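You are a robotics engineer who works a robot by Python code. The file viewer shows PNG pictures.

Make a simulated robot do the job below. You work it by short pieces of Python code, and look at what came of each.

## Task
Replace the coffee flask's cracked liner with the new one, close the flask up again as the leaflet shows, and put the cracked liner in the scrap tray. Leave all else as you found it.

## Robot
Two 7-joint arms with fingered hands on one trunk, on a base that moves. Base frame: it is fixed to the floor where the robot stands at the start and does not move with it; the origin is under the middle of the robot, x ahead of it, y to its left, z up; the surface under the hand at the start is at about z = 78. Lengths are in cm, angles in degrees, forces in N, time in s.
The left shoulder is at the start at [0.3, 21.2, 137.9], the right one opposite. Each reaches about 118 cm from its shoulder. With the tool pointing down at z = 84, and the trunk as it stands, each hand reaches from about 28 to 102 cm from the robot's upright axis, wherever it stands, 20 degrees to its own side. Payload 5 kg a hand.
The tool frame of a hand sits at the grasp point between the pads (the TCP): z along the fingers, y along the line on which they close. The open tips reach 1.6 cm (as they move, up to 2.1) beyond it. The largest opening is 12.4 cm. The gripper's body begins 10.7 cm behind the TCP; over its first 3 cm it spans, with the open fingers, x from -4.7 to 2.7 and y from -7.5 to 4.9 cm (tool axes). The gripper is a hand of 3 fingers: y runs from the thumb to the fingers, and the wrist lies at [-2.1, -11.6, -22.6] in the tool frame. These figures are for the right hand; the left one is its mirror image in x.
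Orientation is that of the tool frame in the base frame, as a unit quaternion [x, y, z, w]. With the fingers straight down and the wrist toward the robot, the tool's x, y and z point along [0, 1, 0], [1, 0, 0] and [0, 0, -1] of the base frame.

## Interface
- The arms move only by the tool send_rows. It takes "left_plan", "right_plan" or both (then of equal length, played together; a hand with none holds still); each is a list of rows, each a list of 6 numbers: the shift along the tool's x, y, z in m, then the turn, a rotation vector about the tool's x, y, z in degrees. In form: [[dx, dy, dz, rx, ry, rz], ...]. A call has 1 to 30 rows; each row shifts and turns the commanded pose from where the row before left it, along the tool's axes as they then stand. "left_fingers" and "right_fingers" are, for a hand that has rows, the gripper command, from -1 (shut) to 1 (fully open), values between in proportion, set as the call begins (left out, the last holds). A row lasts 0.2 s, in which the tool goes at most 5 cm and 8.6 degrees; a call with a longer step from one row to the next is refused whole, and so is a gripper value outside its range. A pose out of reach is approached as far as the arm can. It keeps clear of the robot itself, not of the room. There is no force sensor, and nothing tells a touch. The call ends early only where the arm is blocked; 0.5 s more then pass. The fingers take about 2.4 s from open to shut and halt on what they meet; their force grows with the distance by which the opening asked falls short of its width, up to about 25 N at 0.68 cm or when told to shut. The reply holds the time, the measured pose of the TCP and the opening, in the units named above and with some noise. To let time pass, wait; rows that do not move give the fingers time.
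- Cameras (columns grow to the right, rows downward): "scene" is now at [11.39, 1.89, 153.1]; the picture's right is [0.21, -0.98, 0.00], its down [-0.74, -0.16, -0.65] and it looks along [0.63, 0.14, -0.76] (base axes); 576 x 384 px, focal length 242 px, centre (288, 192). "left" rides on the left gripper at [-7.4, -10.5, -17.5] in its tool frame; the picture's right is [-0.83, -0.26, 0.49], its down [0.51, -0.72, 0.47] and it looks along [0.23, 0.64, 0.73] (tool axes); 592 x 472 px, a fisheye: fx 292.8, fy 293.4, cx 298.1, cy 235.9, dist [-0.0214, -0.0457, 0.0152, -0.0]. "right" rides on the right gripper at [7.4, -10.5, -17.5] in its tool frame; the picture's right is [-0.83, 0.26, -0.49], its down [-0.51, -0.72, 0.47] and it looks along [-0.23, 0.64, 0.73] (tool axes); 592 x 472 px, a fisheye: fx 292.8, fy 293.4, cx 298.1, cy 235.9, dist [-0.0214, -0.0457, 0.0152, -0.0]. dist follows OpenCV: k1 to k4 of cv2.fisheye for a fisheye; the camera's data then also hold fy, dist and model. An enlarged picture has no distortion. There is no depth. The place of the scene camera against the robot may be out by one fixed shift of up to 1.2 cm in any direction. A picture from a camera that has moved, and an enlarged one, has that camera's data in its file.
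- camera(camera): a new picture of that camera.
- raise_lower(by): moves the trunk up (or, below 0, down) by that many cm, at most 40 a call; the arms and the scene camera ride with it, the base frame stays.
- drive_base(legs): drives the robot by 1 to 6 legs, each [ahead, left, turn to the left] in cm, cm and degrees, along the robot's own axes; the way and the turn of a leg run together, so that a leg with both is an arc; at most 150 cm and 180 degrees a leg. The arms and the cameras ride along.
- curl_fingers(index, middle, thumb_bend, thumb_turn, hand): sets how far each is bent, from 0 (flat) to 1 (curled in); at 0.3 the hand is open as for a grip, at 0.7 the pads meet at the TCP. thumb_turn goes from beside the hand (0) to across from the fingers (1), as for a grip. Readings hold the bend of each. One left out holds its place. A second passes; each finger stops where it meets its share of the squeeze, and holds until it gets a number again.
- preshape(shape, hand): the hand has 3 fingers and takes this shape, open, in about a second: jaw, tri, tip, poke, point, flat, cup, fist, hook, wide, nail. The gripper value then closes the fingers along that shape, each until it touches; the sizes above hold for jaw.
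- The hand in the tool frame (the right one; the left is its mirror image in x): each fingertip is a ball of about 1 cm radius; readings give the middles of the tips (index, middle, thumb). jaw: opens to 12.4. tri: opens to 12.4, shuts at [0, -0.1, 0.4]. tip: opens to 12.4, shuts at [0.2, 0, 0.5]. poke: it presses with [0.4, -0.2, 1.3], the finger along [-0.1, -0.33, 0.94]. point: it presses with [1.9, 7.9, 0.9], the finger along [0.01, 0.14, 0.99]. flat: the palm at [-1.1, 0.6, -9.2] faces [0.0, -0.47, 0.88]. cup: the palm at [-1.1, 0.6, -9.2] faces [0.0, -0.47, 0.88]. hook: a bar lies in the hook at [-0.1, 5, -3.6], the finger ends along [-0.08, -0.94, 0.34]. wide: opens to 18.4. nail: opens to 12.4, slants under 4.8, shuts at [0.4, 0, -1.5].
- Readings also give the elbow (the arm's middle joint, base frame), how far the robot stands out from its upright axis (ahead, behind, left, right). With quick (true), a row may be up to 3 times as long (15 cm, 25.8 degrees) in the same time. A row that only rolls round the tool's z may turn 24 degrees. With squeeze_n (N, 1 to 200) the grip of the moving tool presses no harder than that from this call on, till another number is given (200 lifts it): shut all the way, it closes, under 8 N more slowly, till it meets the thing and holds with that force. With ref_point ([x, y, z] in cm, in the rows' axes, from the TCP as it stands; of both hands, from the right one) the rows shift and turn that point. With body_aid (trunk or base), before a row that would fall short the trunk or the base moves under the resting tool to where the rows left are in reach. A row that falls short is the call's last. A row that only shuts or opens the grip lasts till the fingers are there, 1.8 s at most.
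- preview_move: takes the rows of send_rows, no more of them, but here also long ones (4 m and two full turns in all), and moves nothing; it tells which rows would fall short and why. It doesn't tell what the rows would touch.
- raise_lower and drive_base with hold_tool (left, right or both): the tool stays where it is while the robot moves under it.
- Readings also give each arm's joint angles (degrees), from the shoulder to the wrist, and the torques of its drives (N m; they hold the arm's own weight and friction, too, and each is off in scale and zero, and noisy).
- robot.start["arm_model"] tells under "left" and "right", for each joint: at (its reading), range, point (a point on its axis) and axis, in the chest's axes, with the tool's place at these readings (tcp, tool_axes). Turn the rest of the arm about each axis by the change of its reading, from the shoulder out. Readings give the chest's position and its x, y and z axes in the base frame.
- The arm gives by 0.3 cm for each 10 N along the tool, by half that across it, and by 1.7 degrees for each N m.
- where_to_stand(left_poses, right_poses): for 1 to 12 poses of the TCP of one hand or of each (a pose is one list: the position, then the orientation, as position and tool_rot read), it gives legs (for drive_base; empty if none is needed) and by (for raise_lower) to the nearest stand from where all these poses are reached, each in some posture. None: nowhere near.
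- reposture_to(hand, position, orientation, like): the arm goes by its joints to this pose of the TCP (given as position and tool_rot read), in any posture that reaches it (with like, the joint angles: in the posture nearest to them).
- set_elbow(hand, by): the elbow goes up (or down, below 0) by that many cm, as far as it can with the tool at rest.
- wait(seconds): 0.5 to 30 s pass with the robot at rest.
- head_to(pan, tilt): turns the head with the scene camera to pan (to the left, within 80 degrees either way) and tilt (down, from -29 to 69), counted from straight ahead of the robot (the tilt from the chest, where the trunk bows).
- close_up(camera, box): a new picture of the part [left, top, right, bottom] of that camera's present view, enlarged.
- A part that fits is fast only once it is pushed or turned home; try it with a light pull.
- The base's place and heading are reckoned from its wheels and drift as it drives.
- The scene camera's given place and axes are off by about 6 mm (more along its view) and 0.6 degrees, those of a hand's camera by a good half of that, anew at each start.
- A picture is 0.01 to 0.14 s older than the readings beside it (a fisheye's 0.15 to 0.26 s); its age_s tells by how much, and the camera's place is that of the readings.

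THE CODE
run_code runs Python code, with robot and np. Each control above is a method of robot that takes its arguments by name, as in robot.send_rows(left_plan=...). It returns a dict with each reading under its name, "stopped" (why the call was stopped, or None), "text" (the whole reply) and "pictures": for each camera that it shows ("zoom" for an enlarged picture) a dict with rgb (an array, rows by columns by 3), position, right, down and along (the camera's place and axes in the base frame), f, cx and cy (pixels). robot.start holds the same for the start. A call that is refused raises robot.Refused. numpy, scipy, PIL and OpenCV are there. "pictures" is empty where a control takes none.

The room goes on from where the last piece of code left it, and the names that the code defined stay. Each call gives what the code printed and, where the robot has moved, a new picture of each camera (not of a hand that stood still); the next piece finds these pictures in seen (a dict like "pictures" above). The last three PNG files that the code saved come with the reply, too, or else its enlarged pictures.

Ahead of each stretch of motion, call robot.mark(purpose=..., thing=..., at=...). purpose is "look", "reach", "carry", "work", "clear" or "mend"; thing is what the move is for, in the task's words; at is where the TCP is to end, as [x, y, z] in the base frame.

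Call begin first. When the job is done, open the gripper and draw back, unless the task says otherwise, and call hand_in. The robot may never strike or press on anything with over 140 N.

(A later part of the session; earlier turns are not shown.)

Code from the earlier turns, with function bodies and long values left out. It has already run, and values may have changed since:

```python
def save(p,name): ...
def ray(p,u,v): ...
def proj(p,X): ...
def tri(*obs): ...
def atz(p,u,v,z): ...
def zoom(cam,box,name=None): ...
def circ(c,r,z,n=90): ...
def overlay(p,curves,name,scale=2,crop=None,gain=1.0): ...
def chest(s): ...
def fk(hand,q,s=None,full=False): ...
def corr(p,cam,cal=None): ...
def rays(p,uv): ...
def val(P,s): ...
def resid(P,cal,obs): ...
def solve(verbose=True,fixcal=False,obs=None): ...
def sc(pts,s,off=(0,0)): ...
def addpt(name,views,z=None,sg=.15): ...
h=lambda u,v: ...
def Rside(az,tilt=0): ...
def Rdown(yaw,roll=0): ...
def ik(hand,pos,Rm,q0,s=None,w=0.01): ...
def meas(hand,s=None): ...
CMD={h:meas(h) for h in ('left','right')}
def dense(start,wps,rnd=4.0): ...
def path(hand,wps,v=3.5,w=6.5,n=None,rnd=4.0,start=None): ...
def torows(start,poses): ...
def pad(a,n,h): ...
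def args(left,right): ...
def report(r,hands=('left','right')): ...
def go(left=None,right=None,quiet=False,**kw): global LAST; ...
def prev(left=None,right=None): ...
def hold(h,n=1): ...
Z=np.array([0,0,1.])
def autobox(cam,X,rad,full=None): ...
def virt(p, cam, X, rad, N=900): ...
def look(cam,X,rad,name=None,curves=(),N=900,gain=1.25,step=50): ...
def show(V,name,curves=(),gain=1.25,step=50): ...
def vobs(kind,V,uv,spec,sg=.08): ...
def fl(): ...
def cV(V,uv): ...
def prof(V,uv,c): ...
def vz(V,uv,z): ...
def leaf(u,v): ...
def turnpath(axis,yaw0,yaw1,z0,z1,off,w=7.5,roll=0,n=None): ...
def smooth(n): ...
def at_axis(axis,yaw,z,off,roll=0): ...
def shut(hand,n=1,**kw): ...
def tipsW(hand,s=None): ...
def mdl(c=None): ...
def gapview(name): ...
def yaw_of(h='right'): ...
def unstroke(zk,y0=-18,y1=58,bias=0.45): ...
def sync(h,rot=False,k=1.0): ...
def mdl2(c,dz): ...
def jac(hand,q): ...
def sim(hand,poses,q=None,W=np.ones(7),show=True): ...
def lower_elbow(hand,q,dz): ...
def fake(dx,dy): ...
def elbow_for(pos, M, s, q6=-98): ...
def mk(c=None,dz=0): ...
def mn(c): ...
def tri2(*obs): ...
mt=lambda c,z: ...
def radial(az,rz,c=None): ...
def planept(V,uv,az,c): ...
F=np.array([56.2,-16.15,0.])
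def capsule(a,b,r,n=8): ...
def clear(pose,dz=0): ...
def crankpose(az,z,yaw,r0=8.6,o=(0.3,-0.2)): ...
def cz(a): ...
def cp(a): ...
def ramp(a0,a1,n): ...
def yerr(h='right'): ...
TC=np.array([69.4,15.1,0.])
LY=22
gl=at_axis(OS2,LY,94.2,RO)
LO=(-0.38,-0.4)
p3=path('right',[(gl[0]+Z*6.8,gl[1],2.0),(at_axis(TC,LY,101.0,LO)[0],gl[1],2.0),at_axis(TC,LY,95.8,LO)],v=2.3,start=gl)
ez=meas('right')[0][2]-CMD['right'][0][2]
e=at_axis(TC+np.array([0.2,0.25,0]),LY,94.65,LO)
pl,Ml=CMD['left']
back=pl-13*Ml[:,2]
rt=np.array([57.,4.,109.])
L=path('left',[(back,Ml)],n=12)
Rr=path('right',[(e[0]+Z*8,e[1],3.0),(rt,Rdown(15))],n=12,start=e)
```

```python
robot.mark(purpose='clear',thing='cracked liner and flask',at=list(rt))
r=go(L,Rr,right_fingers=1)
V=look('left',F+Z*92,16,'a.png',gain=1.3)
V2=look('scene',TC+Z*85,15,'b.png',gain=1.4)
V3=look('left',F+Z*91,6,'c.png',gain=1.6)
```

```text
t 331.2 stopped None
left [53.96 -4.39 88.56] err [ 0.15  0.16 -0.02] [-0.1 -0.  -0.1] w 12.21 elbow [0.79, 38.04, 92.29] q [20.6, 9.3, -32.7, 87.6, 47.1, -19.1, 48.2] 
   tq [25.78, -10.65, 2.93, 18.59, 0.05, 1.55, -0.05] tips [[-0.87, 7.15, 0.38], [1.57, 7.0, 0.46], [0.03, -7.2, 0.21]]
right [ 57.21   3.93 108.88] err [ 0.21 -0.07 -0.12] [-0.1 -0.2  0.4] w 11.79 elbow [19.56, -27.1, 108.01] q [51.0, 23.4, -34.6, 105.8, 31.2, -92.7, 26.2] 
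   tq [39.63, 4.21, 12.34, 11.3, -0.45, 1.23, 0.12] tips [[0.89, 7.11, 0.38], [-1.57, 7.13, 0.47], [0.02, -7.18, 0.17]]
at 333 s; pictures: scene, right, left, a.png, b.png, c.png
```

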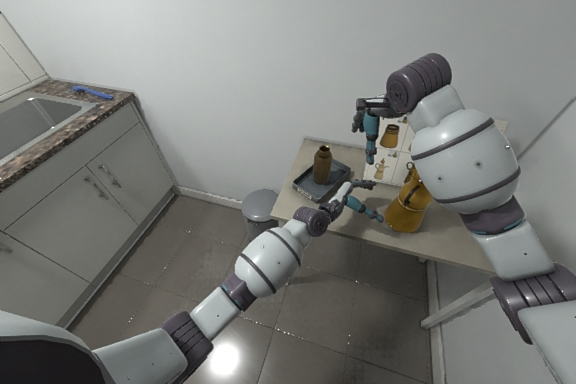

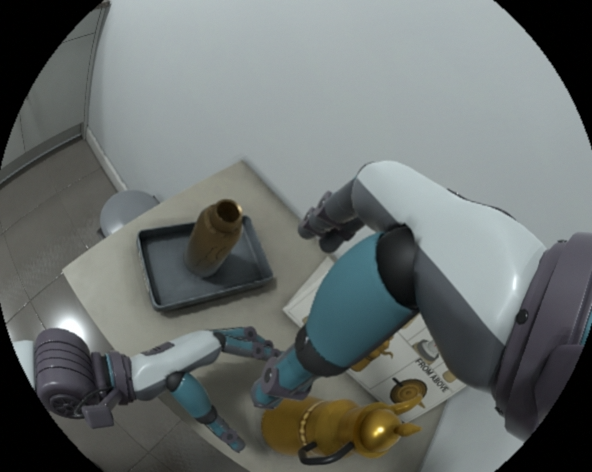

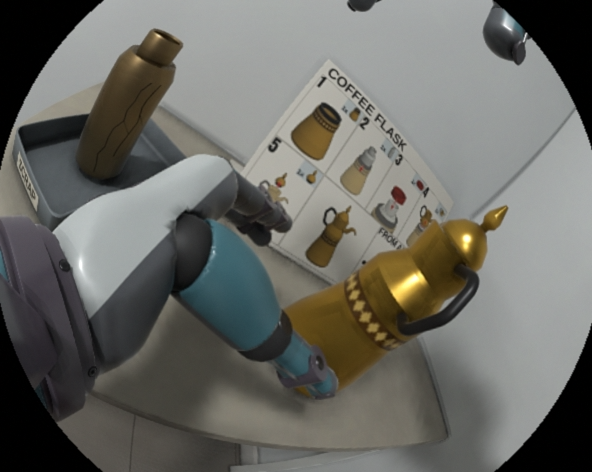

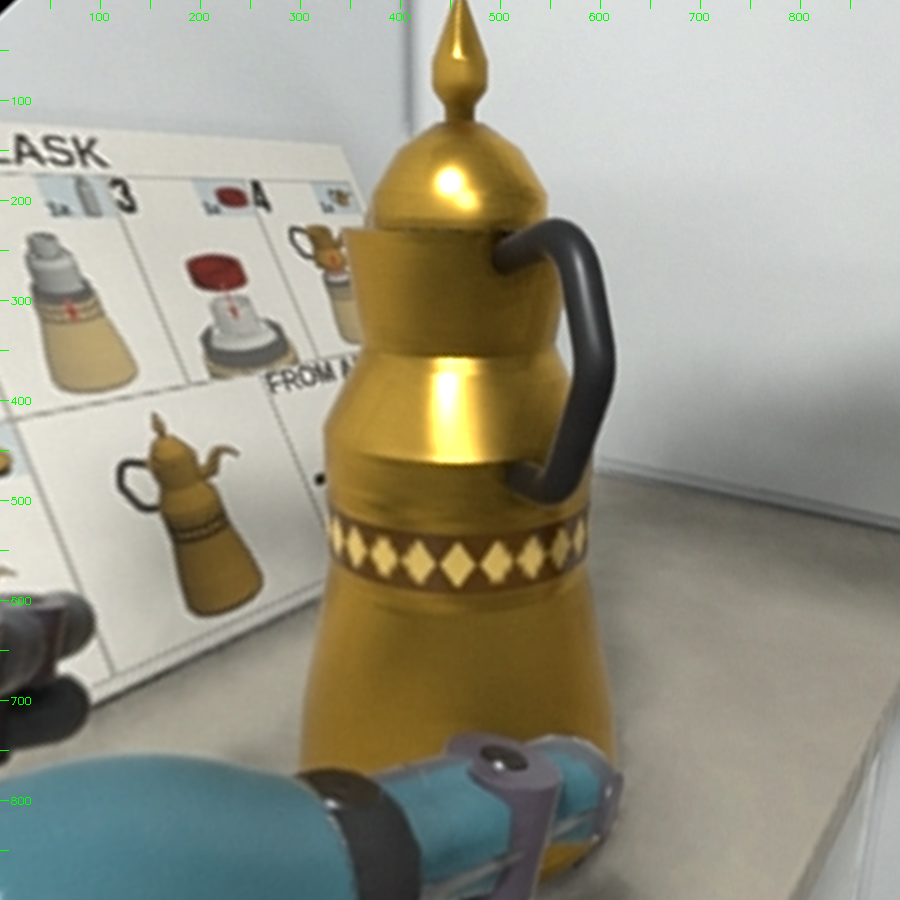

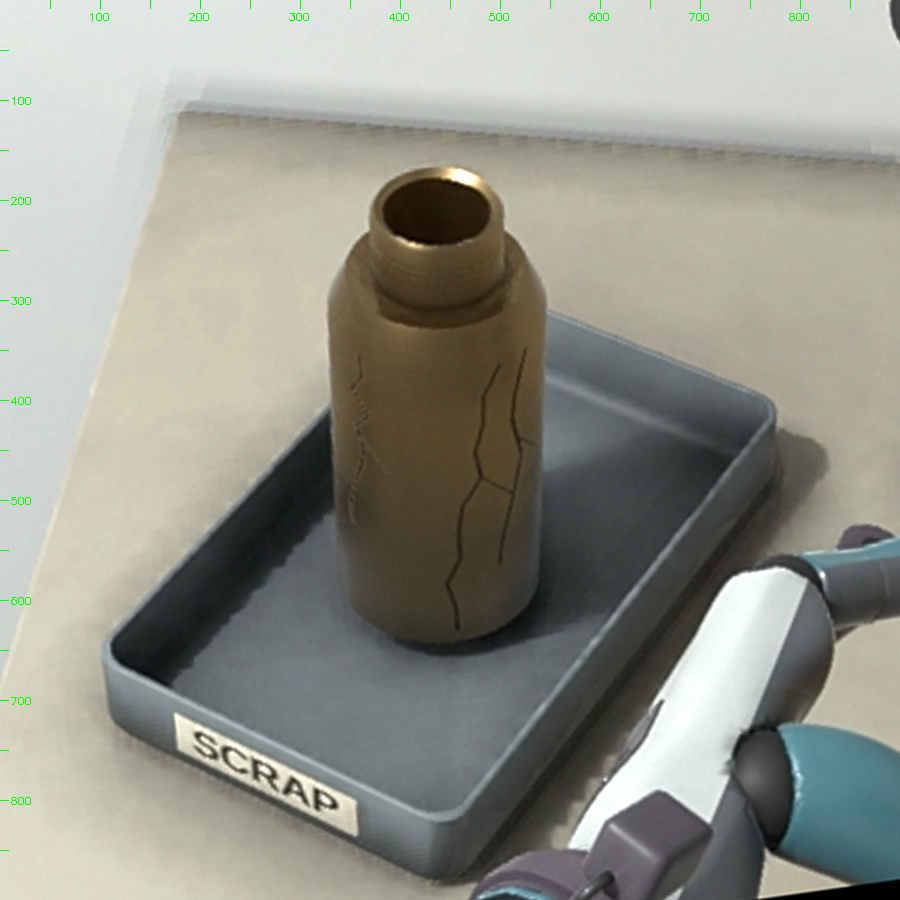

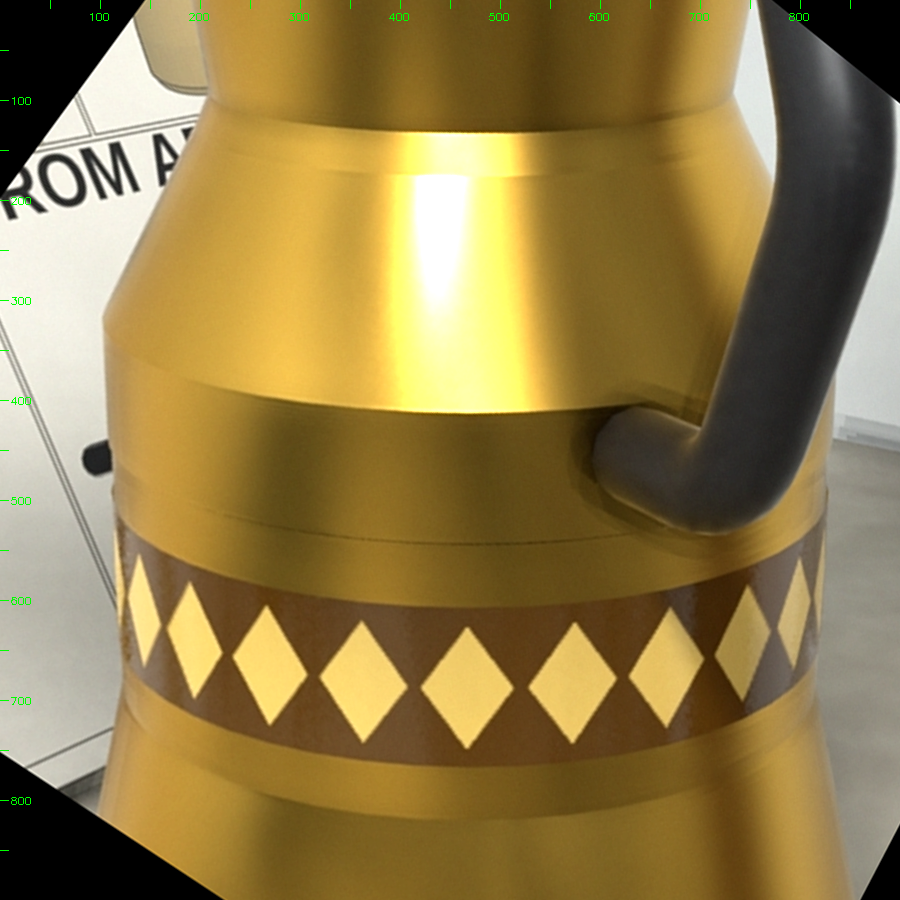

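```python
Fc=np.array([56.05,-16.2,0.])
V=look('left',Fc+Z*101,8,'a.png',[circ(Fc,3.88,99.73),np.array([[Fc[0],Fc[1],106.5]])],gain=1.3)
V2=look('right',Fc+Z*98,13,'b.png',[circ(Fc,3.88,99.73),np.array([[Fc[0],Fc[1],106.5]])],gain=1.3)
V3=look('scene',np.array([60,-15,82.]),45,'c.png',gain=1.2)
```

```text
at 338 s; pictures: a.png, b.png, c.png
```

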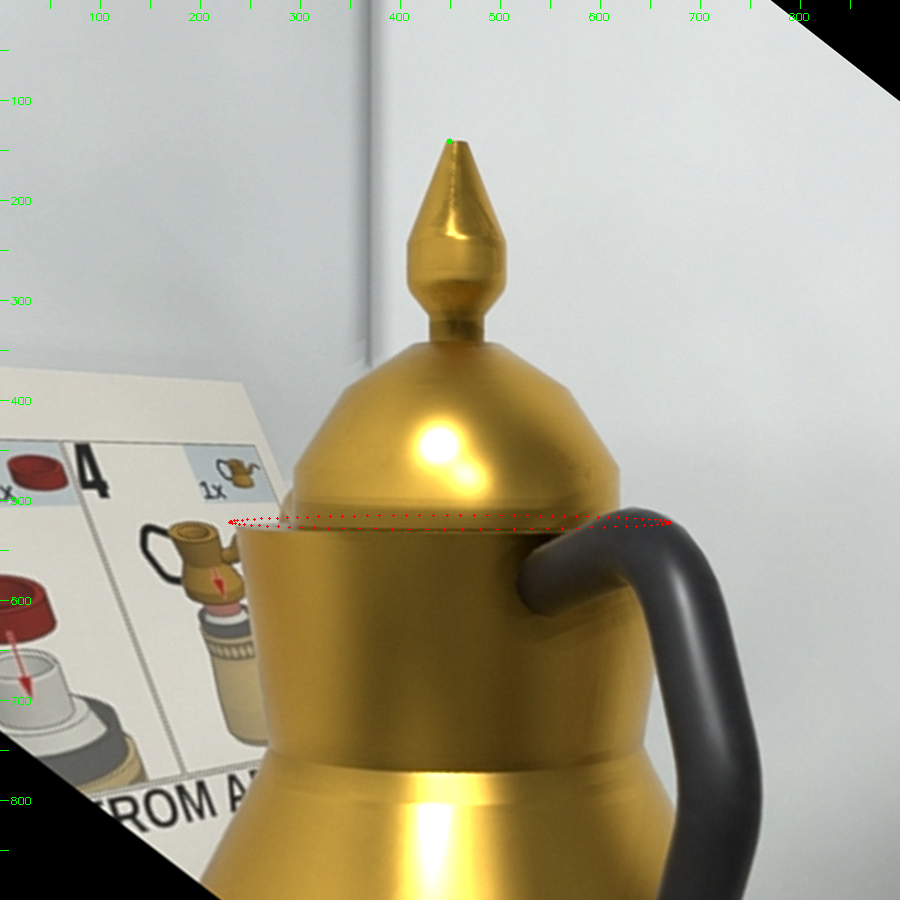

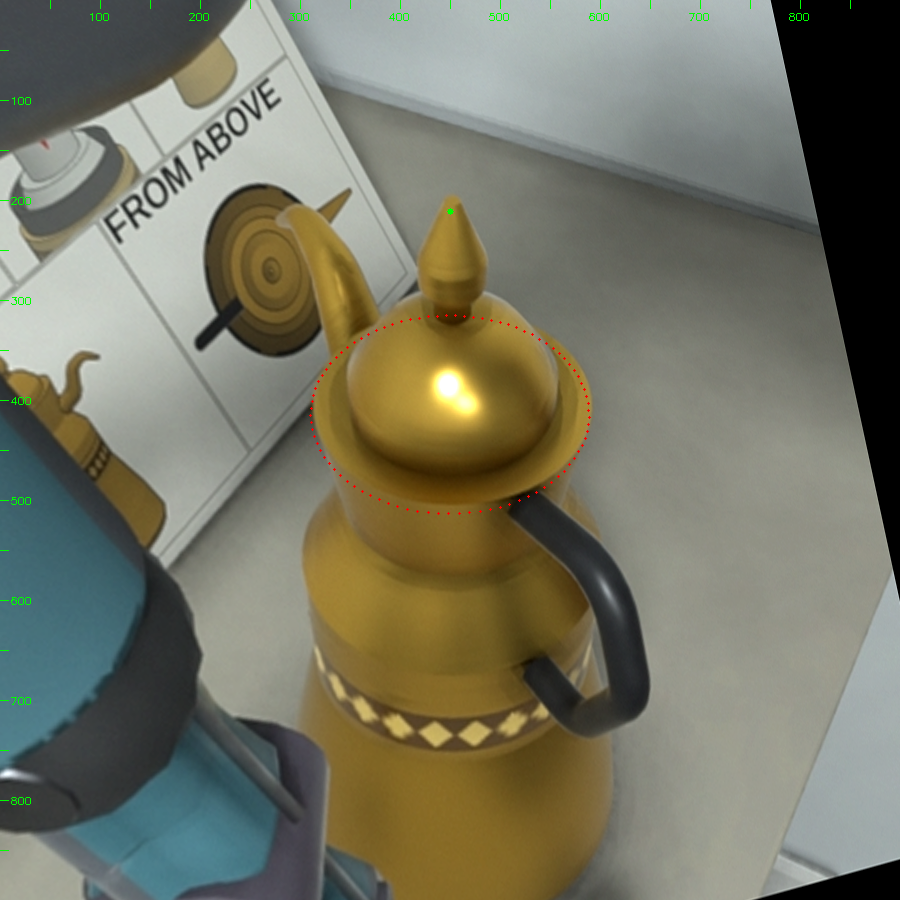

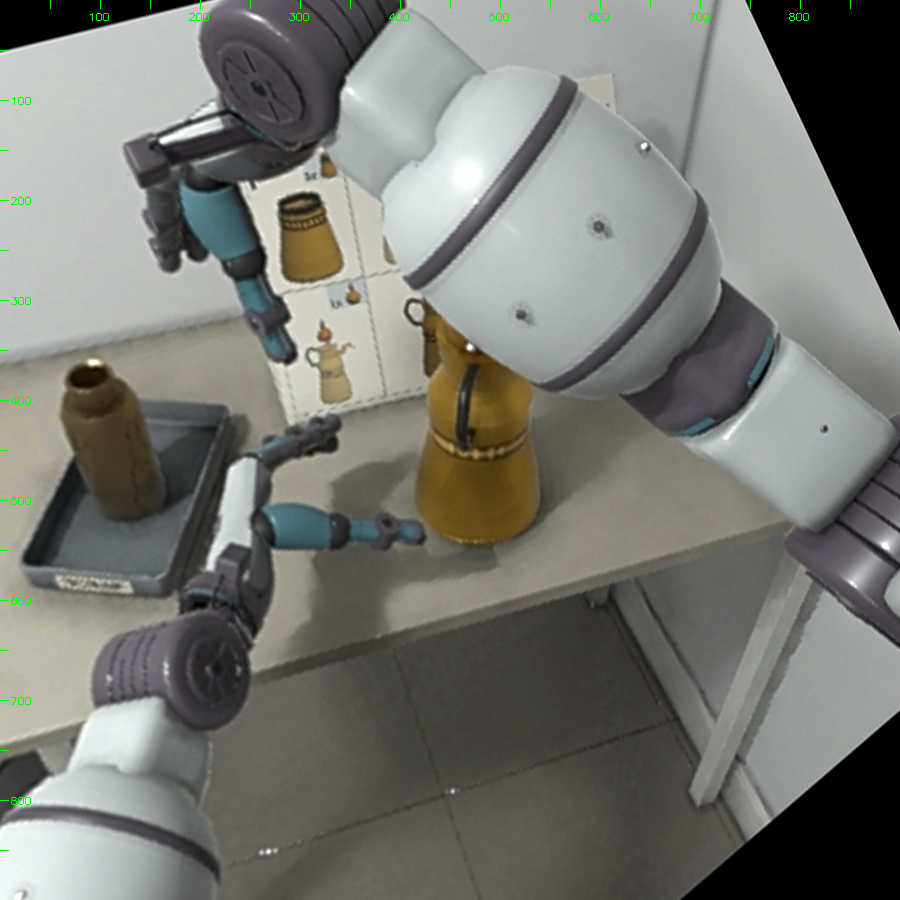

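Request:
hand_in()

```text
Handed in.
```

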